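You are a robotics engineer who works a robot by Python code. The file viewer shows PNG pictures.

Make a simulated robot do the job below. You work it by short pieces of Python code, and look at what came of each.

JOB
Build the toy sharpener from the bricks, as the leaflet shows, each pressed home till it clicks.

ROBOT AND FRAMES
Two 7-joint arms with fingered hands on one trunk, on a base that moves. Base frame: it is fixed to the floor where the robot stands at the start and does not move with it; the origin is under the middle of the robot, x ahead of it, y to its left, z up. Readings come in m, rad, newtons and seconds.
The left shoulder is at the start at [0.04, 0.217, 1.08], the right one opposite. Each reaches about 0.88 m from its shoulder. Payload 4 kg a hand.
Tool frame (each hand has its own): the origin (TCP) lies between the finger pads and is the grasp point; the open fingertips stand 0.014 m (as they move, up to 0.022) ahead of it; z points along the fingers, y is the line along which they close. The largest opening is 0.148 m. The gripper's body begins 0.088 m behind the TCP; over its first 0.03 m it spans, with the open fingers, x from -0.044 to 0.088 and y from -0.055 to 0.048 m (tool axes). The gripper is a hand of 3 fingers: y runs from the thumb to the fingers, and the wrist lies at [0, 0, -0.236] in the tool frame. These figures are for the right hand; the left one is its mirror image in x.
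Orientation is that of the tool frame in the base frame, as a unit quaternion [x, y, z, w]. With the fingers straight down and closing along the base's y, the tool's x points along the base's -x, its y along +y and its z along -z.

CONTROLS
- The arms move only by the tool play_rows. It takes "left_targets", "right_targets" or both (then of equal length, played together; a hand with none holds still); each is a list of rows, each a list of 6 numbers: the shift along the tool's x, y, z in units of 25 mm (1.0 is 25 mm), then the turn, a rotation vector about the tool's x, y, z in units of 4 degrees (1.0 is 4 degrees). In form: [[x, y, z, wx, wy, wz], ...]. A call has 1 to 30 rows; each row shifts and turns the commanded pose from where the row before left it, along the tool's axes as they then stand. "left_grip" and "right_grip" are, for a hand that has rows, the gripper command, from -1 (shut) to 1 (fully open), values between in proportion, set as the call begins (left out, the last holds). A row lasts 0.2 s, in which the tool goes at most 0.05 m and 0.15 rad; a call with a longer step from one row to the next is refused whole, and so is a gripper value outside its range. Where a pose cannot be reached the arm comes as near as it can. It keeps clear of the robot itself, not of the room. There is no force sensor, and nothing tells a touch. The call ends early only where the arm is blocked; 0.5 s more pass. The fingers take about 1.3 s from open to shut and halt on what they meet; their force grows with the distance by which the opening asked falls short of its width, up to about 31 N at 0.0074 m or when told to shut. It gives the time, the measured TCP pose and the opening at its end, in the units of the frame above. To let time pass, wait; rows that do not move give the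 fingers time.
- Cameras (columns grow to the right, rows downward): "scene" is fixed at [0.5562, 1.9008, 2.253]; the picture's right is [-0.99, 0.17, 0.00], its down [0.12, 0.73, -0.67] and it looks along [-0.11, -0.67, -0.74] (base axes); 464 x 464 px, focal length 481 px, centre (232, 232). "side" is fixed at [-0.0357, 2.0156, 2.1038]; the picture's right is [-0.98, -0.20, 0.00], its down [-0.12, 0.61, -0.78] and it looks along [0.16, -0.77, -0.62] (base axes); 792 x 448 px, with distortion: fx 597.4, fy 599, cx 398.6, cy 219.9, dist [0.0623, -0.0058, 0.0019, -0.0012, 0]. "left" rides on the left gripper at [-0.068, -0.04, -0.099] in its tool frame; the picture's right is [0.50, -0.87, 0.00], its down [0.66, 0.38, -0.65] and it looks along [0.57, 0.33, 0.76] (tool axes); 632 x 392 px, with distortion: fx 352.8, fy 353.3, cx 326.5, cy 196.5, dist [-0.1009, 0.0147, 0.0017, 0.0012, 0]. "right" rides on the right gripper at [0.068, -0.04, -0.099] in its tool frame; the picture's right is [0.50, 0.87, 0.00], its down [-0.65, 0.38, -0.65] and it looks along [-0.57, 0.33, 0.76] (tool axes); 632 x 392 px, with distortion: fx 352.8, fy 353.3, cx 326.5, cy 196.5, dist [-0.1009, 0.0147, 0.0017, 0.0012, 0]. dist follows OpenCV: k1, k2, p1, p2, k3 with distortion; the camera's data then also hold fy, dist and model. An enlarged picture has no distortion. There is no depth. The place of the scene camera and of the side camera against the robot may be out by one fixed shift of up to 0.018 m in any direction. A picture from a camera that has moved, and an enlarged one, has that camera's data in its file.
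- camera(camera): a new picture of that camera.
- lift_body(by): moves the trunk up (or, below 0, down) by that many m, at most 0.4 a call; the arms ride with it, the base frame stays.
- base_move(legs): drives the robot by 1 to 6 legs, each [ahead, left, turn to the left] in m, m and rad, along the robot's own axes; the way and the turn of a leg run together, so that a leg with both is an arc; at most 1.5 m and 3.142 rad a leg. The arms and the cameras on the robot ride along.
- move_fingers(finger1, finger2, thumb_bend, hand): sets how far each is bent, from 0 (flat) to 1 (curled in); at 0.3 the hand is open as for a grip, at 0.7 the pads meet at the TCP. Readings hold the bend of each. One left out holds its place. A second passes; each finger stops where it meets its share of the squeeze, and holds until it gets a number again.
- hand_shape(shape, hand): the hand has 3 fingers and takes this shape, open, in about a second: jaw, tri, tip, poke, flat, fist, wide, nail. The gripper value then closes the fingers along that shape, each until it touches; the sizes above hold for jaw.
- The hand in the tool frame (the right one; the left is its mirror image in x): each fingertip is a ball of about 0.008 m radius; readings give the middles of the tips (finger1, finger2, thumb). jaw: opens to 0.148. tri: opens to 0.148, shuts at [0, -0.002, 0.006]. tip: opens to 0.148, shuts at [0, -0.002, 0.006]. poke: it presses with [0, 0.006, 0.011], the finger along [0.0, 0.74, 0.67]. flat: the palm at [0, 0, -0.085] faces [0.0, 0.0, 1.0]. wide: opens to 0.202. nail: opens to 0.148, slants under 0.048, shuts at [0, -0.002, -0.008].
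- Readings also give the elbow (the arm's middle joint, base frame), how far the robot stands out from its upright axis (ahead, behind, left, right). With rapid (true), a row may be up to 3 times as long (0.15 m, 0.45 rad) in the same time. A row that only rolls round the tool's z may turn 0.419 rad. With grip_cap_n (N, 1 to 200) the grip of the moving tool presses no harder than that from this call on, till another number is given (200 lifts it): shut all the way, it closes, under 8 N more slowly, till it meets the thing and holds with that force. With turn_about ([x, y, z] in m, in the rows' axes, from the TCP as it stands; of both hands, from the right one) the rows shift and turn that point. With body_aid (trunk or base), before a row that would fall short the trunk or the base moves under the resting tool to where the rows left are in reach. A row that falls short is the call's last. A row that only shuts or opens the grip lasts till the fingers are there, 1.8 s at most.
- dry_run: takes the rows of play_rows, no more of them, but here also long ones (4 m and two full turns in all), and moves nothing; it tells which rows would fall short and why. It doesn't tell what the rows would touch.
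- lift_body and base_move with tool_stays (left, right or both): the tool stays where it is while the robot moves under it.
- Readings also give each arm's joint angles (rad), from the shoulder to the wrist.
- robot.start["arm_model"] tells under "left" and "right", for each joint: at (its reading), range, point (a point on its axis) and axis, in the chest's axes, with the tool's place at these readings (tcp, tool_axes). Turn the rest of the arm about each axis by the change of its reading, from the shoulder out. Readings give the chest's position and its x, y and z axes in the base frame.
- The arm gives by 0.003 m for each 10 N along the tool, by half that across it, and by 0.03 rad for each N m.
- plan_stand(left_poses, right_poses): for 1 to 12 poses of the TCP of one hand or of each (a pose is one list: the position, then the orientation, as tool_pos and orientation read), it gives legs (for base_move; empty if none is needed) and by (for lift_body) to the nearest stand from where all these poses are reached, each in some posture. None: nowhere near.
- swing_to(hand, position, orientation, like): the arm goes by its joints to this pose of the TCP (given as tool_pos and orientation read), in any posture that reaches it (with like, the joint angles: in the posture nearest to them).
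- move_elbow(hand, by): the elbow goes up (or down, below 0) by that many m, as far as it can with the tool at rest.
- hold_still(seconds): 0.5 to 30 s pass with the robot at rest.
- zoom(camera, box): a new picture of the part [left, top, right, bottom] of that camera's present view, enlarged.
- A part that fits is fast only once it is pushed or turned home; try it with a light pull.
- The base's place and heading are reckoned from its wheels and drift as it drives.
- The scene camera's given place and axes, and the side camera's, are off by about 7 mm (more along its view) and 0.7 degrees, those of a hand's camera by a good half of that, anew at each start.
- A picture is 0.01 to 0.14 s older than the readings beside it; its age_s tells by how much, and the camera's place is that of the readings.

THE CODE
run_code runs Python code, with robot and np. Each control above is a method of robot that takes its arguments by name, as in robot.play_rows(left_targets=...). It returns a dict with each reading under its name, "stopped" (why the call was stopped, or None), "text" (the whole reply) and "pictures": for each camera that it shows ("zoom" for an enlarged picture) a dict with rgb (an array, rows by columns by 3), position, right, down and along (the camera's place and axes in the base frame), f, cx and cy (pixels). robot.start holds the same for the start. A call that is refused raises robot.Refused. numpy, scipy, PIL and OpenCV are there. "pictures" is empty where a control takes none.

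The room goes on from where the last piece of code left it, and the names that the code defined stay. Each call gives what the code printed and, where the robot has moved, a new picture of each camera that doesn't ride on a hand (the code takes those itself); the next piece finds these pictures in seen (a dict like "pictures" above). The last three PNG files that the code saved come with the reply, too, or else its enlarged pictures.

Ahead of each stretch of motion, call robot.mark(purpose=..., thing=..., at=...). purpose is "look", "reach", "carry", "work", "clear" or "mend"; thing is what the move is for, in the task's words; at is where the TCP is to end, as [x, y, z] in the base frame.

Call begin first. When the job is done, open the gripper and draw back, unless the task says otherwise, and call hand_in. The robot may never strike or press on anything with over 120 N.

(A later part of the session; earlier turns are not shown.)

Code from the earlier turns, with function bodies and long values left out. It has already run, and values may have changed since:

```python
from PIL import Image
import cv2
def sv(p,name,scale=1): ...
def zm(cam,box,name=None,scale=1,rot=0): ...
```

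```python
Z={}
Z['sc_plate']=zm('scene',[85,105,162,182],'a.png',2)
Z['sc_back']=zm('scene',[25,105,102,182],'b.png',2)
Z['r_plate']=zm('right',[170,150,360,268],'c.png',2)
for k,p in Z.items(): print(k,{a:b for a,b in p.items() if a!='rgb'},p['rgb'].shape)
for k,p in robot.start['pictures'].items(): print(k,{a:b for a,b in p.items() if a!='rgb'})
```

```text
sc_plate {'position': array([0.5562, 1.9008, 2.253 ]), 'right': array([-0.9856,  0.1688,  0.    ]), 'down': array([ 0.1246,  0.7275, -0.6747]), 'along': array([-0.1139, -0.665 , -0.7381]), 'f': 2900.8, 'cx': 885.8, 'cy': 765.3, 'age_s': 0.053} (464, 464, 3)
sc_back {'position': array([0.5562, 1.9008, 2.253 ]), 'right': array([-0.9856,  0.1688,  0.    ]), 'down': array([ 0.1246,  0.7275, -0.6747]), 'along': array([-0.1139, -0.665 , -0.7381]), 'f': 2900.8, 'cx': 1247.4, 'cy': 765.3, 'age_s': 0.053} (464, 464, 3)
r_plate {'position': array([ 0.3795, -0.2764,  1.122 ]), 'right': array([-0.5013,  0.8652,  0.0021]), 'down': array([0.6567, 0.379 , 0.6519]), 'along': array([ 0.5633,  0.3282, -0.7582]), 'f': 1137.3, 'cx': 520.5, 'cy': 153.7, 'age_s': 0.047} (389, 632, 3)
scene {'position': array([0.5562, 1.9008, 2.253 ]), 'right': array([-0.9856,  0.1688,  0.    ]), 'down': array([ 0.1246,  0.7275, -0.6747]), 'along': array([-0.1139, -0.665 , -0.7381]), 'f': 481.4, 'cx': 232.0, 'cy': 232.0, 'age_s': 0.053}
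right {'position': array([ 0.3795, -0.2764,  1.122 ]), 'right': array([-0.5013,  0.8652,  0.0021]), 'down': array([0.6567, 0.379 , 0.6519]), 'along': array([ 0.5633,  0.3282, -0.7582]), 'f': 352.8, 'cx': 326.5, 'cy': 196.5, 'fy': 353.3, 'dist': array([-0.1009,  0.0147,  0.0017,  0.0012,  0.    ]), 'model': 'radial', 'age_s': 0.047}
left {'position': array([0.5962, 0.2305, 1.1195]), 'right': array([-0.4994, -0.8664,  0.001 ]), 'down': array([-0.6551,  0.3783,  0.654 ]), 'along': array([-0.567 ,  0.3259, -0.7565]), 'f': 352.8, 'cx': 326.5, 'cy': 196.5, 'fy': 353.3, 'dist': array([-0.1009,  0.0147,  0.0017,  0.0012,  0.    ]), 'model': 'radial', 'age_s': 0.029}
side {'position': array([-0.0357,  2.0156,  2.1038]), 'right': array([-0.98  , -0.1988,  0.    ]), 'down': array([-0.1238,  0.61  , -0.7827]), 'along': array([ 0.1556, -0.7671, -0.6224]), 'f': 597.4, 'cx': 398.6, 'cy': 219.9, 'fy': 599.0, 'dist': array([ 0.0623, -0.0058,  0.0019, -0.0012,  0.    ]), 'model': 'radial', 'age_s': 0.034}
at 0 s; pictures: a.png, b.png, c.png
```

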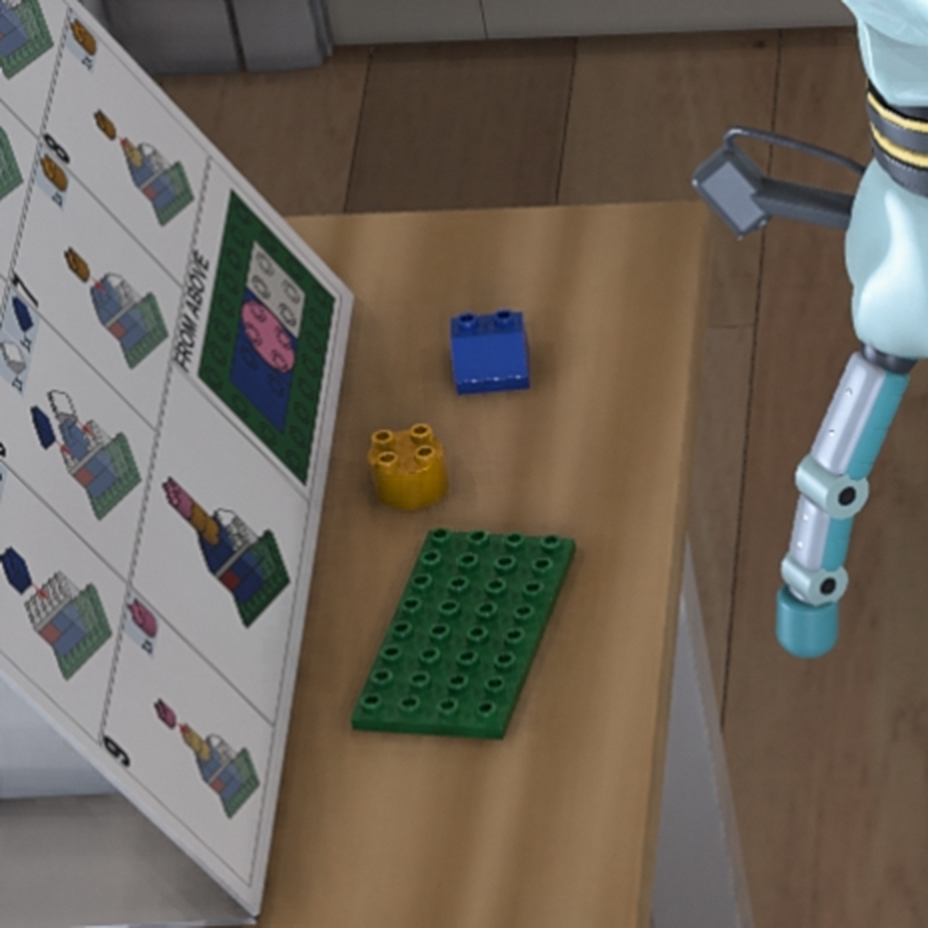

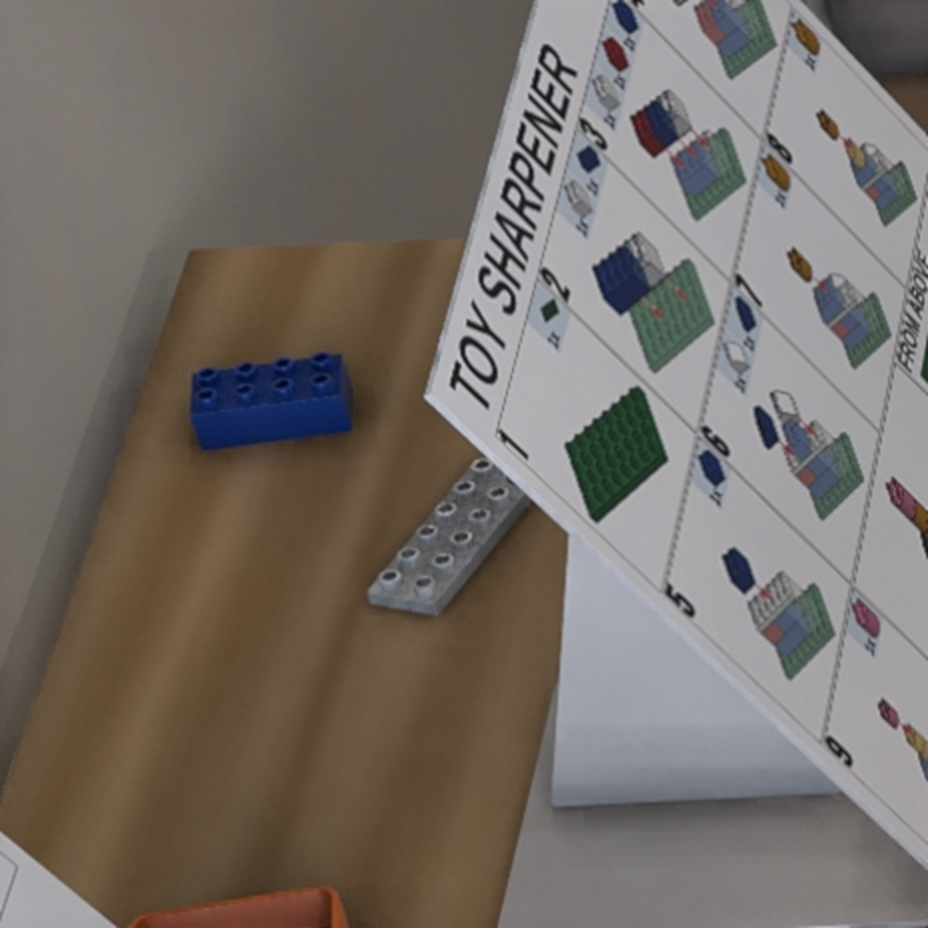

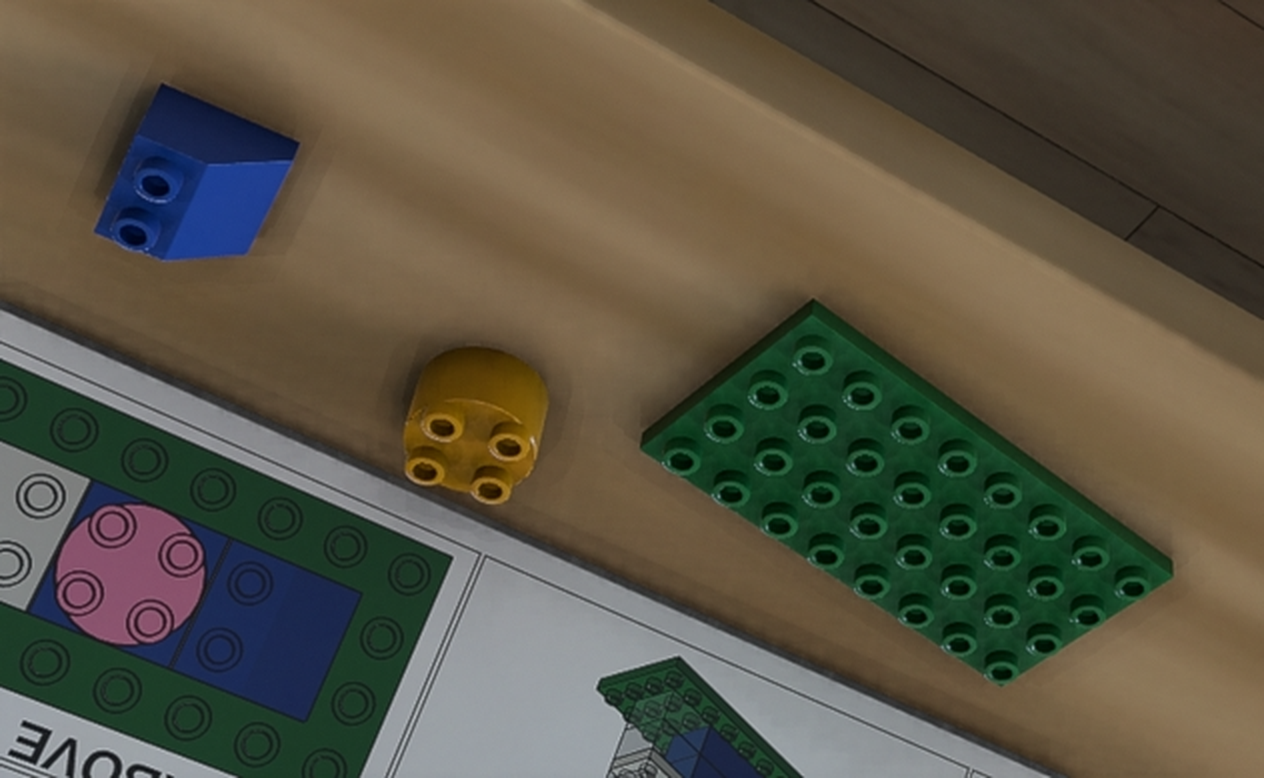

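```python
from scipy.spatial.transform import Rotation as Rot
from scipy.optimize import least_squares
np.set_printoptions(precision=4,suppress=True,linewidth=160)
def ray(p,u,v):
    if 'dist' in p and p.get('dist') is not None:
        K=np.array([[p['f'],0,p['cx']],[0,p.get('fy',p['f']),p['cy']],[0,0,1]])
        x,y=cv2.undistortPoints(np.array([[[u,v]]],float),K,np.array(p['dist'],float))[0,0]
    else:
        x=(u-p['cx'])/p['f']; y=(v-p['cy'])/p['f']
    d=x*np.array(p['right'])+y*np.array(p['down'])+np.array(p['along'])
    return np.array(p['position']),d/np.linalg.norm(d)
def onz(p,u,v,z):
    o,d=ray(p,u,v); return o+d*(z-o[2])/d[2]
def tri(*obs):
    A=np.zeros((3,3));b=np.zeros(3);rs=[]
    for p,u,v in obs:
        o,d=ray(p,u,v); M=np.eye(3)-np.outer(d,d); A+=M;b+=M@o; rs.append((o,M))
    X=np.linalg.solve(A,b); return X,[round(float(np.linalg.norm(M@(X-o))),4) for o,M in rs]
def proj(p,X):
    X=np.atleast_2d(X)-np.array(p['position'])
    x=X@np.array(p['right']);y=X@np.array(p['down']);z=X@np.array(p['along'])
    x=x/z;y=y/z
    if 'dist' in p and p.get('dist') is not None:
        k1,k2,p1,p2,k3=p['dist']; r2=x*x+y*y; s=1+k1*r2+k2*r2*r2+k3*r2**3
        x,y=x*s+2*p1*x*y+p2*(r2+2*x*x),y*s+p1*(r2+2*y*y)+2*p2*x*y
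    return np.stack([p['cx']+p['f']*x,p['cy']+p.get('fy',p['f'])*y],1)
a=Z['sc_plate'];b=Z['r_plate']
for (u,v),(s,t) in [((551,541),(812,359)),((439,536),(680,460)),((371,703),(1000,671)),((487,709),(1132,586)),((503,317),(155,184)),((466,320),(132,234))]:
    print(tri((a,u/2,v/2),(b,s/2,t/2)))
Z['sd_plate']=zm('side',[238,62,328,172])
Z['sd_mid']=zm('side',[175,140,315,220]);Z['sd_left']=zm('side',[110,255,270,355]);Z['sd_far']=zm('side',[20,340,200,448])
Z['sc_mid']=zm('scene',[30,165,130,265]);Z['sc_left']=zm('scene',[40,270,140,370]);Z['sc_far']=zm('scene',[20,364,120,464])
print('side/scene')
print(tri((a,487/2,709/2),(Z['sd_plate'],1043/2,773/2)))
print(tri((b,1132/2,586/2),(Z['sd_plate'],1043/2,773/2)))
print(tri((Z['sc_left'],511/2,564/2),(Z['sd_left'],645/2,531/2)))
print(tri((Z['sc_far'],681/2,216/2),(Z['sd_far'],963/2,281/2)))
```

```text
(array([ 0.7323, -0.1385,  0.7096]), [0.0034, 0.0034])
(array([ 0.7802, -0.1518,  0.7086]), [0.0027, 0.0027])
(array([ 0.8093, -0.0417,  0.7105]), [0.0027, 0.0027])
(array([ 0.7614, -0.0286,  0.7112]), [0.0033, 0.0033])
(array([ 0.749 , -0.2921,  0.7186]), [0.0019, 0.0019])
(array([ 0.7653, -0.2925,  0.7189]), [0.0017, 0.0017])
side/scene
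(array([ 0.765 , -0.0676,  0.6922]), [0.0079, 0.0079])
(array([ 0.7477, -0.0352,  0.7224]), [0.0006, 0.0006])
(array([0.8897, 0.9151, 0.7273]), [0.0039, 0.0039])
(array([0.8897, 1.1364, 0.7335]), [0.0028, 0.0028])
at 0 s; pictures: 027_zoom.png, 028_zoom.png, 029_zoom.png
```

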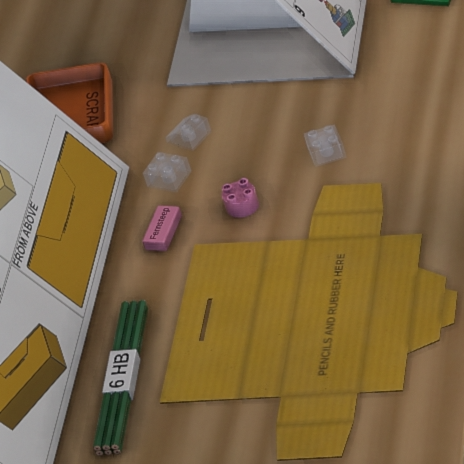

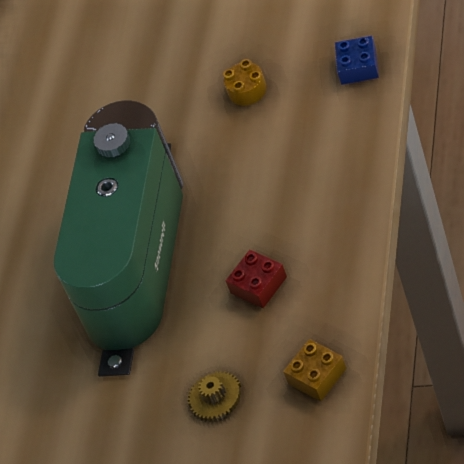

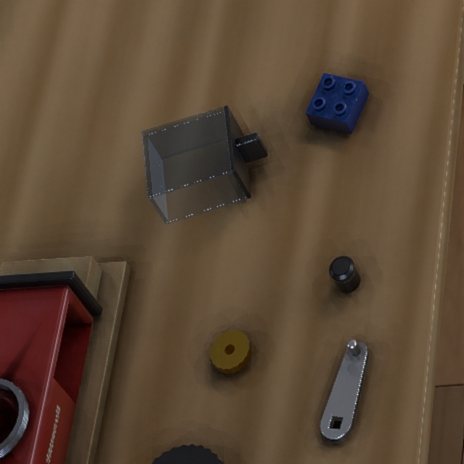

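```python
Z['sd_hands']=zm('side',[300,30,440,160],'a.png',2)
Z['sc_hands']=zm('scene',[125,50,235,165],'b.png',2)
Z['r_mid']=zm('right',[345,285,470,385],'c.png',2)
```

```text
at 0 s; pictures: a.png, b.png, c.png
```

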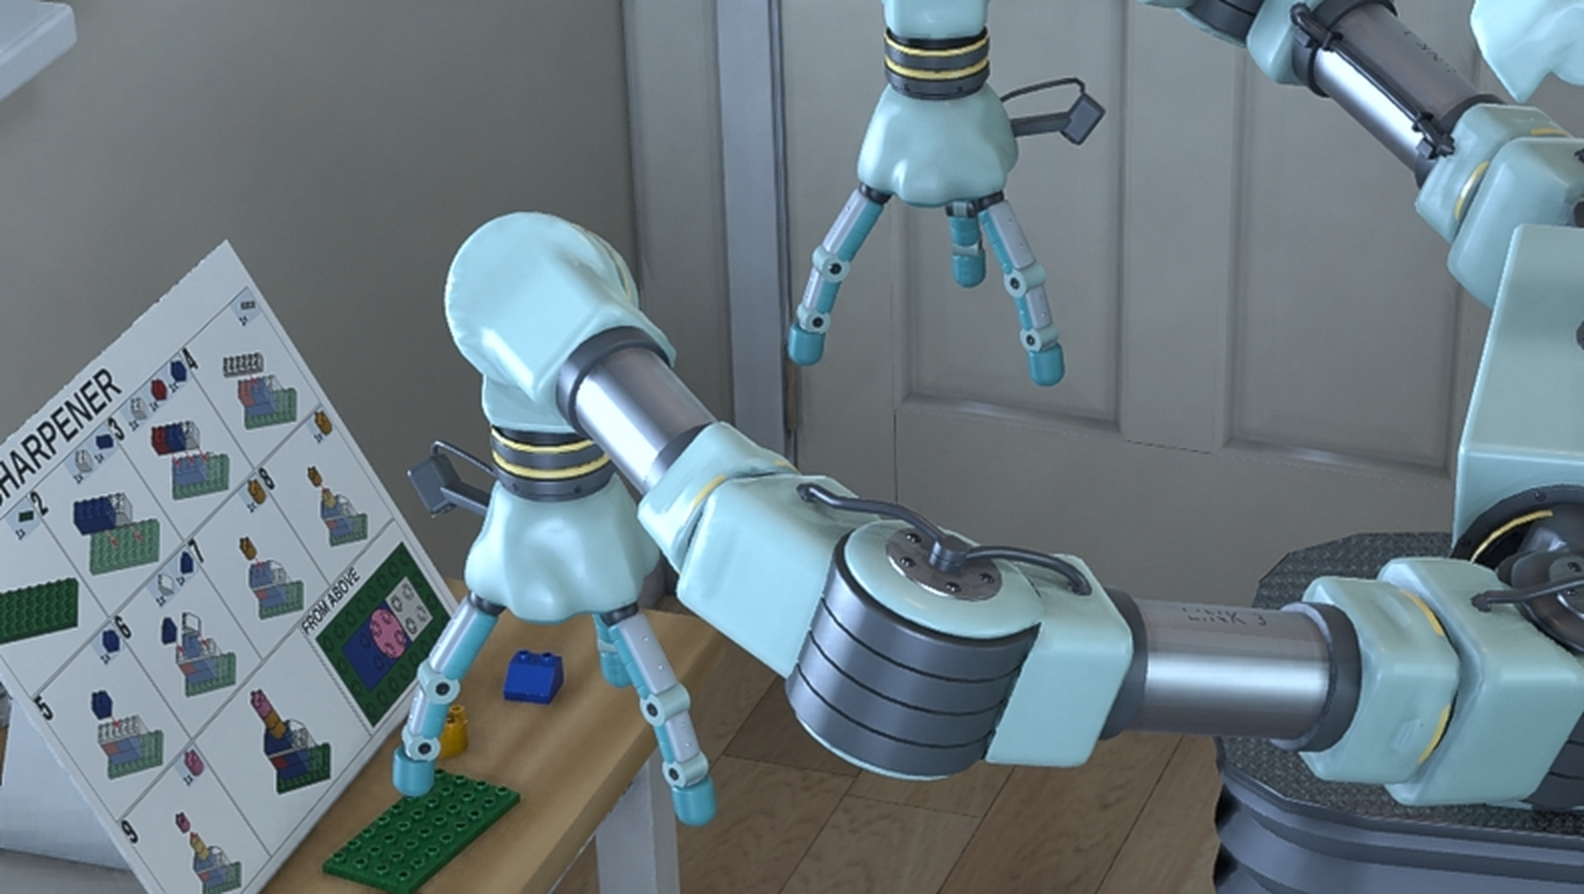

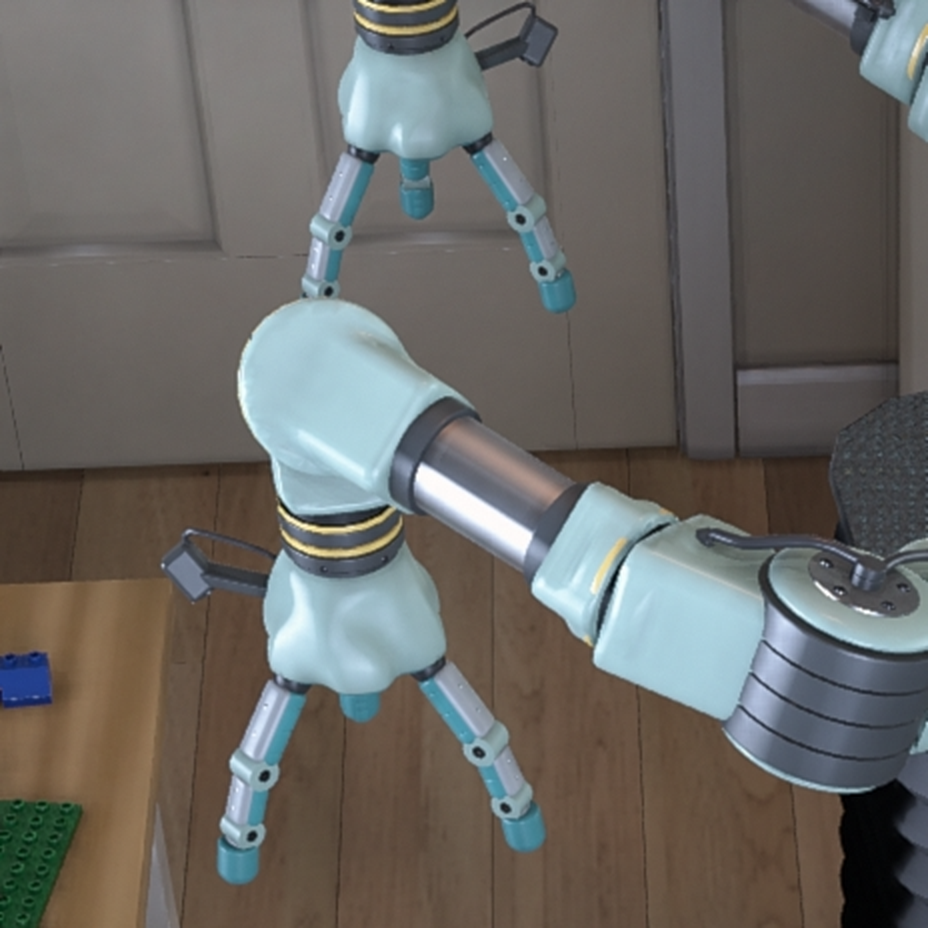

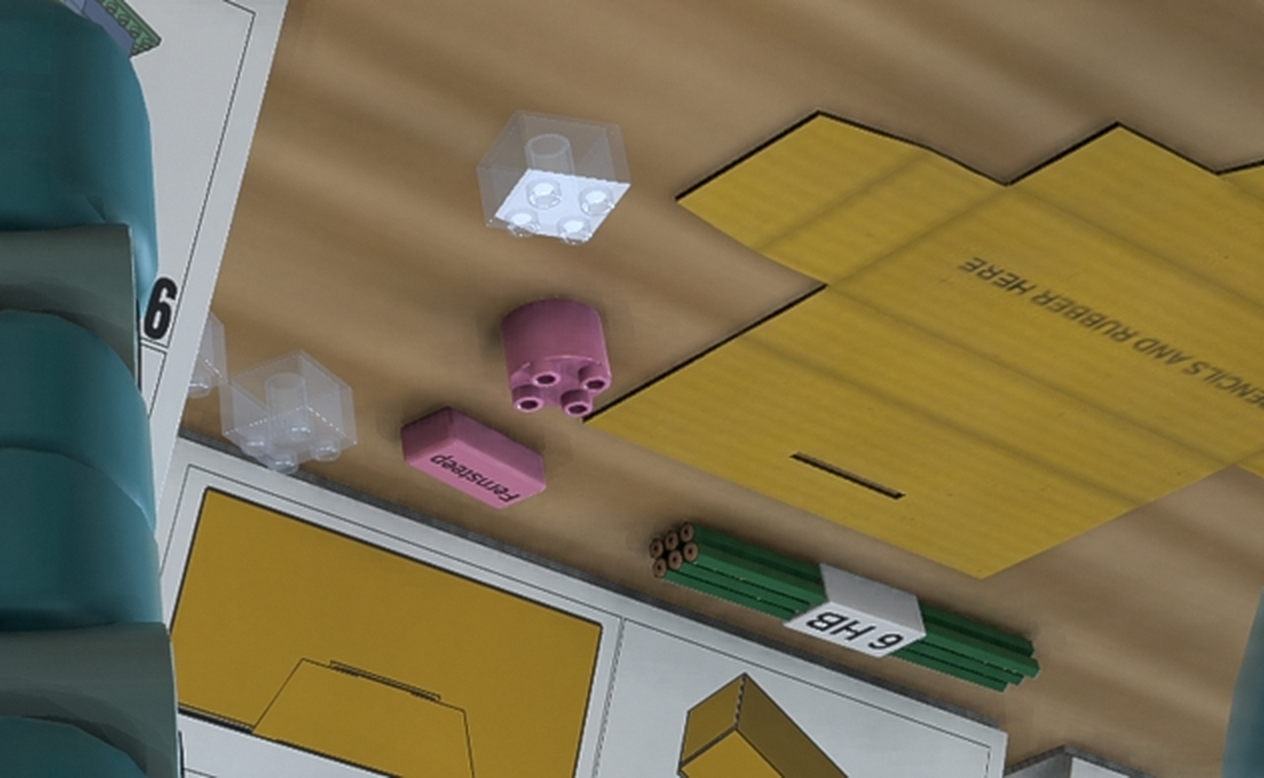

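```python
Z['sc_top']=zm('scene',[35,80,155,200])
S0=robot.start
def tipsw(S,h):
    R=Rot.from_quat(S[h+'_orientation']); return np.array(S[h+'_tool_pos'])+R.apply(np.array(S[h+'_fingertips']))
tl=tipsw(S0,'left');tr=tipsw(S0,'right');print(tl,tr)
obs={}
def add(n,**k): obs[n]=[(a,b[0]/2,b[1]/2) for a,b in k.items()]
add('cA',sc_mid=(647,371),sd_mid=(984,578),r_mid=(678,199))
add('cB',sc_mid=(763,366),sd_mid=(1128,606),r_mid=(818,114))
add('cC',sc_mid=(388,490),sd_mid=(593,639),r_mid=(585,421))
add('cD',sc_mid=(843,467),sd_mid=(1151,751),r_mid=(1117,125))
add('cE',sc_mid=(321,804),r_mid=(983,578))
for i,(a,b,c) in enumerate(zip([(487,362),(453,374),(496,383),(462,393)],[(775,511),(729,515),(770,537),(724,541)],[(546,379),(527,404),(594,384),(576,408)])): add('pink%d'%i,sc_mid=a,sd_mid=b,r_mid=c)
for i,(a,b) in enumerate(zip([(502,516),(535,530),(476,548),(511,564)],[(667,484),(689,509),(624,507),(645,531)])): add('red%d'%i,sc_left=a,sd_left=b)
for i,(a,b) in enumerate(zip([(688,90),(726,84),(692,119),(729,112)],[(1110,127),(1151,131),(1095,155),(1136,159)])): add('blueA%d'%i,sc_left=a,sd_left=b)
for i,(a,b) in enumerate(zip([(491,127),(458,147),(512,150),(477,170)],[(899,106),(855,116),(903,134),(858,144)])): add('yelB%d'%i,sc_left=a,sd_left=b)
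for i,(a,b) in enumerate(zip([(657,164),(699,175),(638,206),(681,216)],[(975,227),(1004,247),(935,261),(963,281)])): add('blueB%d'%i,sc_far=a,sd_far=b)
for i,(a,b) in enumerate(zip([(421,431),(383,437),(424,453),(387,458)],[(441,426),(424,470),(508,446),(490,489)])): add('yelA%d'%i,sc_plate=a,r_plate=b)
add('slope0',sc_plate=(503,317),r_plate=(155,184),sd_plate=(1211,514)); add('slope1',sc_plate=(466,320),r_plate=(132,234),sd_plate=(1183,513))
add('p00',sc_plate=(551,541),r_plate=(812,359),sd_plate=(1160,677)); add('p03',sc_plate=(439,536),r_plate=(680,460))
add('p73',sc_plate=(371,703),r_plate=(1000,671),sd_plate=(967,753)); add('p70',sc_plate=(487,709),r_plate=(1132,586),sd_plate=(1043,773))
add('leafTN',sc_back=(427,397),sd_plate=(449,375)); add('leafTF',sc_top=(306,58),sd_plate=(833,24))
add('tl0',sc_hands=(237,865),sd_hands=(413,777));add('tl1',sc_hands=(526,833),sd_hands=(696,806));add('tl2',sc_hands=(361,705),sd_hands=(617,672))
add('tr0',sc_hands=(559,296),sd_hands=(1047,369));add('tr1',sd_hands=(805,349));add('tr2',sc_hands=(417,204),sd_hands=(968,271))
known={'tl0':tl[0],'tl1':tl[1],'tl2':tl[2],'tr0':tr[0],'tr1':tr[1],'tr2':tr[2]}
def adj(p,d):
    q=dict(p);R=Rot.from_rotvec(d[3:6]);q['position']=np.array(p['position'])+d[:3]
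    for k in('right','down','along'): q[k]=R.apply(np.array(p[k]))
    return q
cid={'sc':0,'sd':1,'r':2}
names=list(obs)
X0=np.array([known[n] if n in known else tri(*[(Z[k],u,v) for k,u,v in obs[n]])[0] for n in names])
def res(x):
    D=x[:18].reshape(3,6);zt=x[18];hp=x[19];hb=x[20];X=x[21:].reshape(-1,3);P=dict(zip(names,X));r=[]
    C={k:adj(Z[k],D[cid[k.split('_')[0]]]) for k in Z}
    for n in names:
        for k,u,v in obs[n]: r+=list((proj(C[k],P[n])[0]-[u,v])/(2.0 if n in known else 0.7))
        if n in known: r+=list((P[n]-known[n])/0.002)
        if n[0]=='c': r.append((P[n][2]-zt-0.001)/0.0005)
        if n[:3] in('pin','red','blu','yel','slo'): r.append((P[n][2]-zt-hb)/0.0003)
        if n[0]=='p' and n[1] in '07': r.append((P[n][2]-zt-hp)/0.0003)
    for a,b,L in[('p00','p70',.112),('p03','p73',.112),('p00','p03',.048),('p70','p73',.048)]: r.append((np.linalg.norm(P[a]-P[b])-L)/0.0003)
    for i,(s,t) in enumerate([(0.012,0.012),(0.012,0.012),(0.003,0.006)]): r+=list(D[i,:3]/s)+list(D[i,3:]/t)
    return np.array(r)
sol=least_squares(res,np.r_[np.zeros(18),0.70,0.012,0.0237,X0.ravel()],loss='soft_l1')
D=sol.x[:18].reshape(3,6);print(D,sol.x[18:21],sol.cost,np.abs(sol.fun).max())
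P=dict(zip(names,sol.x[21:].reshape(-1,3)))
for n in names: print(n,P[n])
C={k:adj(Z[k],D[cid[k.split('_')[0]]]) for k in Z}
```

```text
[[0.5981 0.3116 1.0136]
 [0.4569 0.3117 1.0145]
 [0.5263 0.1884 1.0131]] [[ 0.3745 -0.1952  1.0187]
 [ 0.5168 -0.1954  1.0177]
 [ 0.4453 -0.3189  1.0179]]
[[ 0.0038  0.0051 -0.0039 -0.0065  0.004  -0.0097]
 [-0.0096 -0.0043 -0.0102 -0.0017 -0.0038  0.0009]
 [-0.0053 -0.0009  0.0004  0.0048 -0.0003 -0.0018]] [0.7138 0.0091 0.0223] 21.384127959166364 2.073590363040369
cA [0.8681 0.2344 0.7148]
cB [0.8126 0.2401 0.7148]
cC [0.9892 0.2952 0.7147]
cD [0.7748 0.3186 0.7148]
cE [1.0114 0.494  0.7149]
pink0 [0.9414 0.2379 0.7361]
pink1 [0.957  0.2427 0.736 ]
pink2 [0.9369 0.253  0.7361]
pink3 [0.9521 0.2579 0.736 ]
red0 [0.8807 0.8939 0.736 ]
red1 [0.8678 0.9028 0.736 ]
red2 [0.8902 0.9067 0.736 ]
red3 [0.8772 0.9159 0.7361]
blueA0 [0.8062 0.696  0.736 ]
blueA1 [0.7904 0.6953 0.736 ]
blueA2 [0.805  0.7115 0.7361]
blueA3 [0.7895 0.7105 0.7361]
yelB0 [0.8879 0.7009 0.736 ]
yelB1 [0.9014 0.7092 0.7361]
yelB2 [0.8793 0.7148 0.7361]
yelB3 [0.8934 0.7228 0.7361]
blueB0 [0.8888 1.1114 0.7361]
blueB1 [0.8742 1.1178 0.7361]
blueB2 [0.8949 1.1265 0.736 ]
blueB3 [0.8804 1.1327 0.7361]
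yelA0 [ 0.7637 -0.2123  0.7361]
yelA1 [ 0.7797 -0.2107  0.7361]
yelA2 [ 0.7624 -0.1962  0.736 ]
yelA3 [ 0.7781 -0.1947  0.7361]
slope0 [ 0.726  -0.2904  0.7361]
slope1 [ 0.7422 -0.2908  0.736 ]
p00 [ 0.7128 -0.1418  0.7229]
p03 [ 0.7591 -0.1549  0.7228]
p73 [ 0.7896 -0.0472  0.7228]
p70 [ 0.7433 -0.0342  0.7229]
leafTN [0.9876 0.0597 0.9777]
leafTF [ 0.9431 -0.3585  0.9782]
tl0 [0.5994 0.3116 1.0139]
tl1 [0.4542 0.3116 1.0144]
tl2 [0.5269 0.1884 1.0136]
tr0 [ 0.374  -0.195   1.0184]
tr1 [ 0.5178 -0.1952  1.0177]
tr2 [ 0.4461 -0.3188  1.0178]
at 0 s; pictures: 033_zoom.png
```

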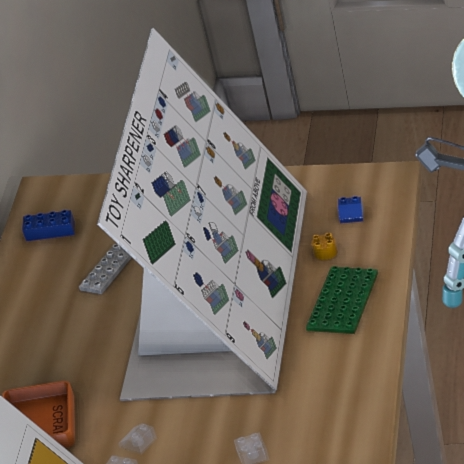

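```python
zt=0.713
def f(k,u,v,z): return onz(C[k],u/2,v/2,z)
print('edge',f('sc_plate',708,202,zt),f('sc_plate',643,920,zt),f('sc_left',830,10,zt),f('sc_far',845,920,zt))
print('back corner',f('sc_back',190,250,zt),f('sc_back',5,800,zt))
print('leaf bottom',f('sc_plate',258,922,zt),f('sc_plate',354,300,zt))
print('leaf foot back',f('sc_mid',335,170,zt),f('sc_back',553,690,zt),'prop',f('sc_back',553,805,zt))
b24=np.array([f('sc_back',u,v,0.736) for u,v in[(207,375),(245,370),(283,365),(321,359),(207,396),(245,390),(283,385),(321,380)]]);print('b24',b24,b24.mean(0))
g=np.array([f('sc_back',u,v,0.7228) for u,v in[(389,577),(408,554),(427,532),(445,509),(463,487),(481,465),(423,583),(443,560),(461,538),(479,515),(497,493)]]);print('grey',g)
print('clear1',[f('sc_mid',u,v,0.736) for u,v in[(624,264),(657,258),(631,287),(665,281)]])
print('clear2',[f('sd_mid',u,v,0.736) for u,v in[(621,403),(649,417),(585,426),(614,439)]])
print('clearslope',[f('sd_mid',u,v,0.736) for u,v in[(721,354),(758,336)]])
print('leaf2 corner',f('sc_mid',258,335,zt),f('sc_mid',108,925,zt))
print('tray',f('sc_mid',215,128,zt+.02),f('sc_mid',225,255,zt+.02),f('sc_mid',55,155,zt+.02))
print('green sharp top',tri((C['sc_left'],213/2,374/2),(C['sd_left'],417/2,226/2)), f('sc_left',230,722,zt),f('sc_left',365,378,zt),f('sc_left',325,640,zt))
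print('leg',onz(adj(S0['pictures']['side'],D[1]),264,396,0),onz(adj(S0['pictures']['side'],D[1]),352,243,0))
# ortho map
sc=adj(S0['pictures']['scene'],D[0])
ys=np.arange(1.4,-0.6,-0.00125);xs=np.arange(1.35,0.55,-0.00125)
YY,XX=np.meshgrid(ys,xs);pts=np.stack([XX.ravel(),YY.ravel(),np.full(XX.size,zt+0.01)],1)
uv=proj(sc,pts)-0.5;im=cv2.remap(np.array(sc['rgb']).astype(np.uint8),uv[:,0].reshape(XX.shape).astype(np.float32),uv[:,1].reshape(XX.shape).astype(np.float32),cv2.INTER_CUBIC)
for k in ['sc_top','sc_back','sc_plate','sc_mid','sc_left','sc_far']:
    uv=proj(C[k],pts)-0.5;m=((uv>1)&(uv<462)).all(1).reshape(XX.shape)
    i2=cv2.remap(np.array(C[k]['rgb']).astype(np.uint8),uv[:,0].reshape(XX.shape).astype(np.float32),uv[:,1].reshape(XX.shape).astype(np.float32),cv2.INTER_CUBIC);im[m]=i2[m]
for y in np.arange(-0.6,1.41,0.1):
    c=int((1.4-y)/0.00125);cv2.line(im,(c,0),(c,8),(255,255,0));cv2.putText(im,'%.1f'%y,(c-10,22),0,0.4,(255,255,0))
for x in np.arange(0.6,1.35,0.1):
    c=int((1.35-x)/0.00125);cv2.line(im,(0,c),(8,c),(255,255,0));cv2.putText(im,'%.1f'%x,(10,c+4),0,0.4,(255,255,0))
Image.fromarray(im).save('a.png')
p=zm('side',[0,0,330,200],'b.png',2)
p=zm('scene',[0,0,160,200],'c.png',2)
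```

```text
edge [ 0.6333 -0.3971  0.713 ] [0.6865 0.0982 0.713 ] [0.7485 0.6443 0.713 ] [0.8292 1.3745 0.713 ]
back corner [ 1.1887 -0.4572  0.713 ] [ 1.2294 -0.0736  0.713 ]
leaf bottom [0.8379 0.0725 0.713 ] [ 0.7939 -0.3482  0.713 ]
leaf foot back [1.0281 0.052  0.713 ] [ 1.0128 -0.1069  0.713 ] prop [ 1.0094 -0.0312  0.713 ]
b24 [[ 1.1639 -0.3243  0.736 ]
 [ 1.1479 -0.3252  0.736 ]
 [ 1.1319 -0.326   0.736 ]
 [ 1.116  -0.3277  0.736 ]
 [ 1.1626 -0.3086  0.736 ]
 [ 1.1468 -0.3102  0.736 ]
 [ 1.1308 -0.3111  0.736 ]
 [ 1.1148 -0.3119  0.736 ]] [ 1.1393 -0.3181  0.736 ]
grey [[ 1.0814 -0.1832  0.7228]
 [ 1.0745 -0.1979  0.7228]
 [ 1.0675 -0.212   0.7228]
 [ 1.0609 -0.2271  0.7228]
 [ 1.0541 -0.2416  0.7228]
 [ 1.0474 -0.2562  0.7228]
 [ 1.067  -0.1765  0.7228]
 [ 1.0597 -0.1911  0.7228]
 [ 1.053  -0.2053  0.7228]
 [ 1.0463 -0.2203  0.7228]
 [ 1.0396 -0.2347  0.7228]]
clear1 [array([0.8758, 0.1772, 0.736 ]), array([0.8597, 0.1756, 0.736 ]), array([0.8723, 0.1949, 0.736 ]), array([0.8557, 0.1934, 0.736 ])]
clear2 [array([1.0231, 0.1848, 0.736 ]), array([1.0095, 0.1912, 0.736 ]), array([1.0297, 0.201 , 0.736 ]), array([1.0161, 0.2067, 0.736 ])]
clearslope [array([1.0005, 0.148 , 0.736 ]), array([0.992 , 0.1343, 0.736 ])]
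leaf2 corner [1.0594 0.172  0.713 ] [1.1004 0.5476 0.713 ]
tray [1.0844 0.032  0.733 ] [1.0728 0.1321 0.733 ] [1.1634 0.0392 0.733 ]
green sharp top (array([0.9756, 0.8569, 0.8057]), [0.0001, 0.0001]) [0.9869 0.9529 0.713 ] [0.9413 0.8026 0.713 ] [0.9526 0.923  0.713 ]
leg [0.7987 0.6617 0.    ] [ 0.6961 -0.3353  0.    ]
at 0 s; pictures: a.png, b.png, c.png
```

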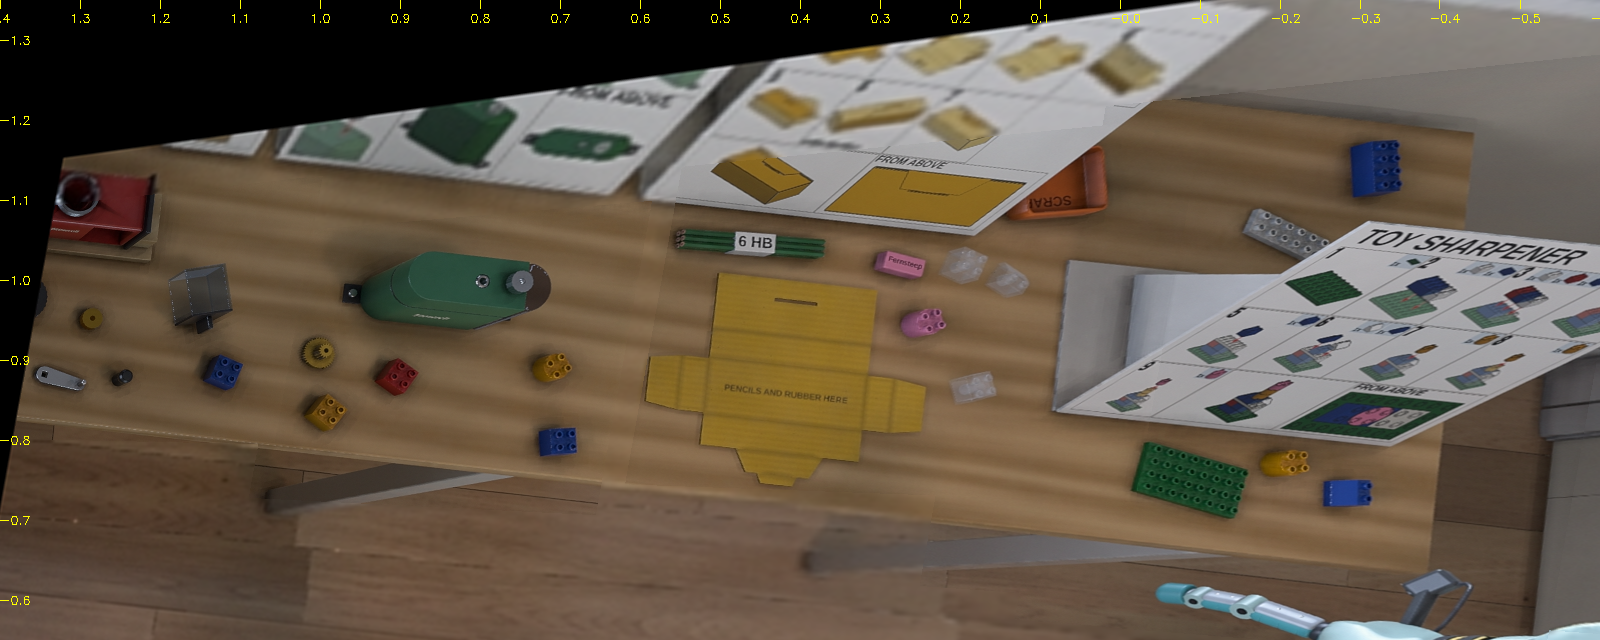

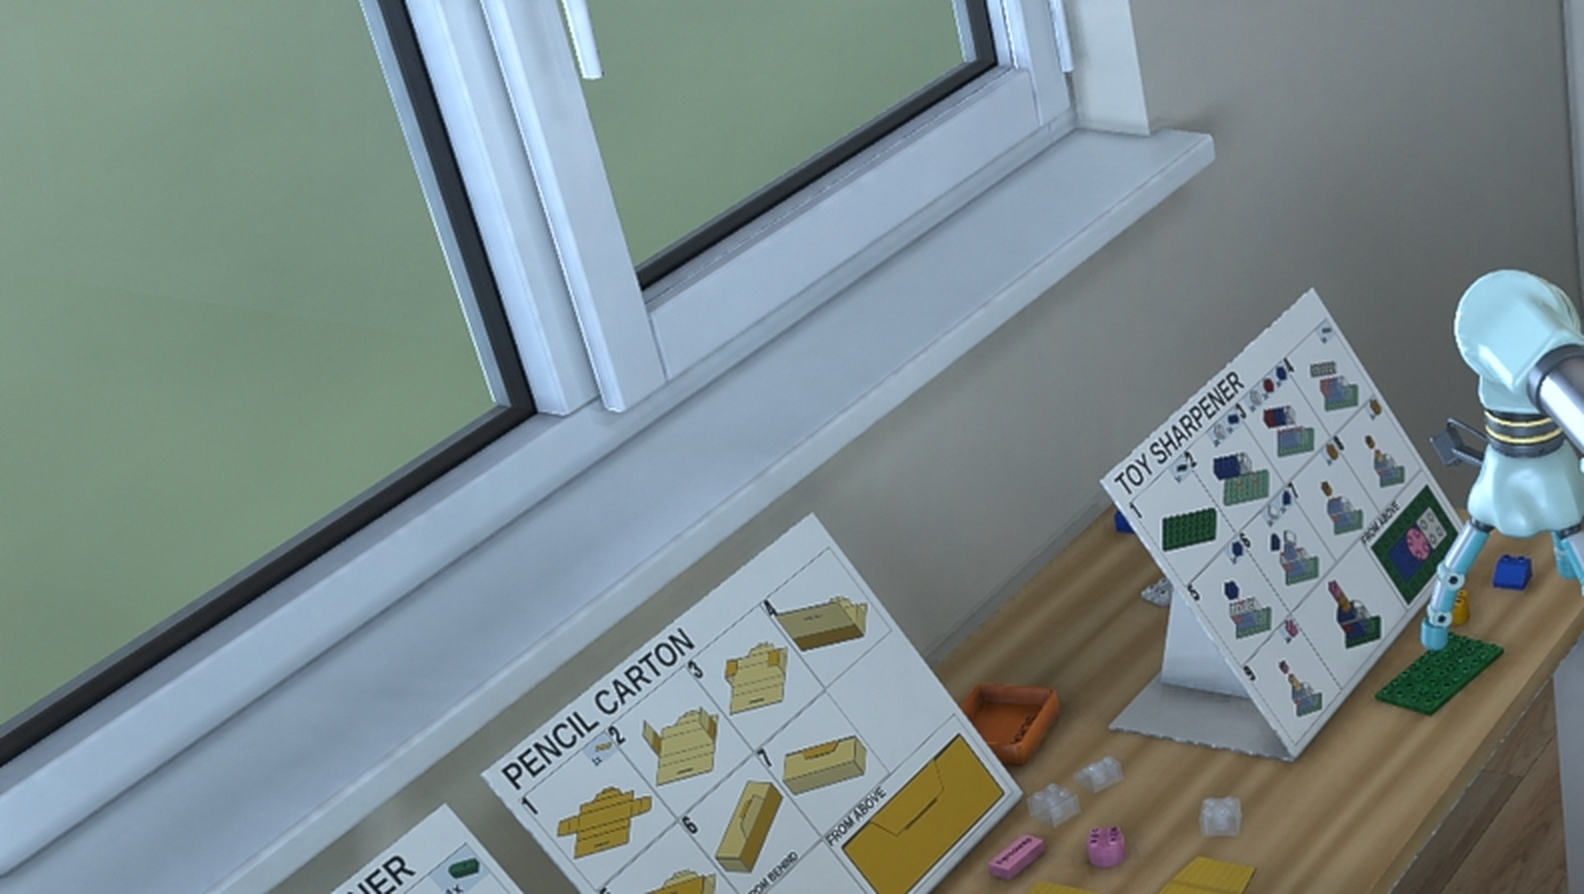

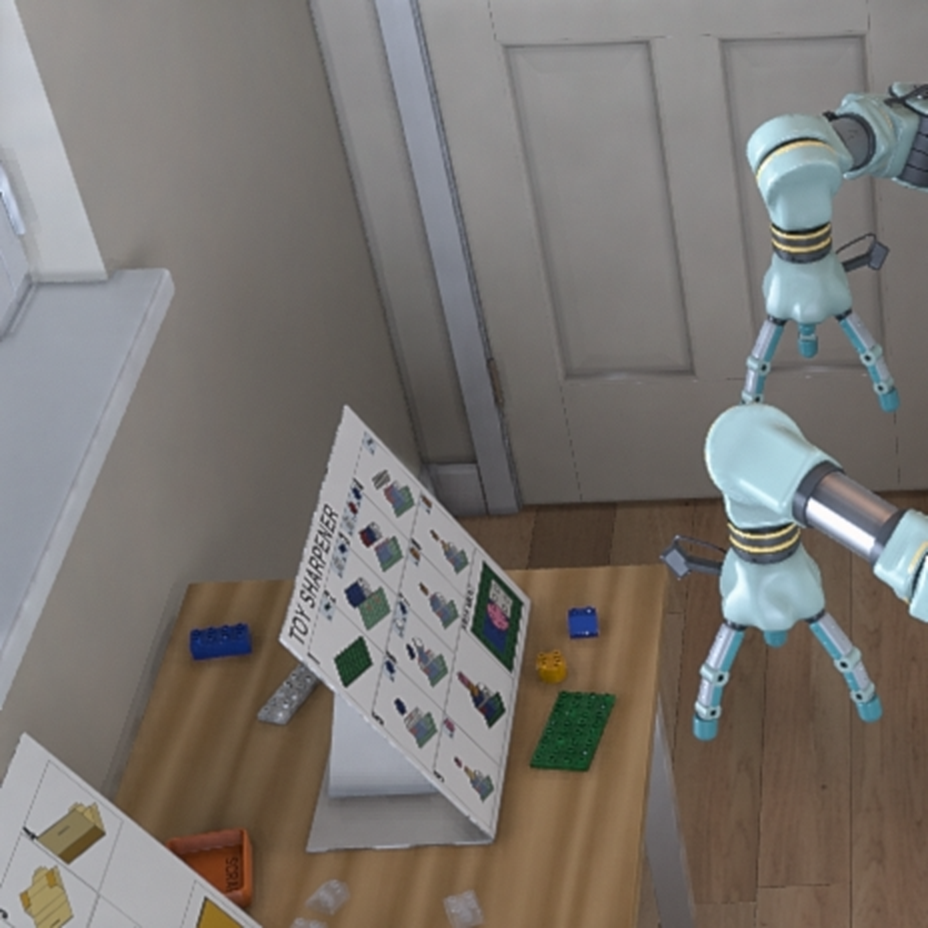

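```python
th=np.radians(-6.2);U=np.array([np.cos(th),np.sin(th),0]);V=np.array([-np.sin(th),np.cos(th),0])
def uv(X): X=np.array(X);return np.array([X@U,X@V,X[2]])
def xy(u,v,z=0): return u*U+v*V+np.array([0,0,z])
Z['sd_wall']=zm('side',[0,0,330,200]);Z['sc_wall']=zm('scene',[0,0,160,200])
Z['sc_rob']=zm('scene',[200,60,400,290],'a.png',2);Z['sd_rob']=zm('side',[380,90,640,350],'b.png',2)
C={k:adj(Z[k],D[cid[k.split('_')[0]]]) for k in Z}
X,e=tri((C['sd_wall'],1213/2,136/2),(C['sc_wall'],168/2,270/2));print('sill corner',uv(X),e)
X,e=tri((C['sd_wall'],1150/2,133/2),(C['sc_wall'],107/2,277/2));print('wall at sill',uv(X),e)
print('door floor',uv(f('sc_wall',522,505,0)),uv(f('sc_wall',900,490,0)))
X,e=tri((C['sd_wall'],812/2,514/2),(C['sc_wall'],24/2,735/2));print('leaf2 top',uv(X),e)
sd=adj(S0['pictures']['side'],D[1])
X,e=tri((sd,612,125),(sc,336,86));print('table2',uv(X),e)
X,e=tri((sd,591,395),(sc,418,290));print('table2',uv(X),e)
r=robot.plan_stand(right_poses=[[1.139,-0.318,0.735,0,1,0,0],[0.751,-0.095,0.74,0,1,0,0]]);print(r['text'])
r=robot.dry_run(right_targets=[[-2,0,0,0,0,0]]*3);print(r['text'],r.keys())
```

```text
sill corner [ 1.1957 -0.4789  1.0246] [0.0009, 0.0009]
wall at sill [ 1.2555 -0.4539  1.0307] [0.0004, 0.0004]
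door floor [ 1.0914 -1.5904  0.    ] [ 0.4127 -1.5938  0.    ]
leaf2 top [1.1816 0.2936 0.9778] [0.0011, 0.0011]
table2 [-0.4444 -0.5483  0.7579] [0.0012, 0.0012]
table2 [-0.451   0.907   0.7269] [0.0029, 0.0029]
legs: [[0.375, -0.225, 0.0], [0.0, 0.0, 1.047]]
by: 0.0
every row is in reach
right fingertips at the last pose, as now bent (base frame): [[0.525, -0.195, 1.018], [0.667, -0.195, 1.018], [0.596, -0.318, 1.018]] dict_keys(['stopped', 'text', 'every row is in reach', 'right fingertips at the last pose, as now bent (base frame)', 'pictures'])
at 0 s; pictures: scene, side, a.png, b.png
```

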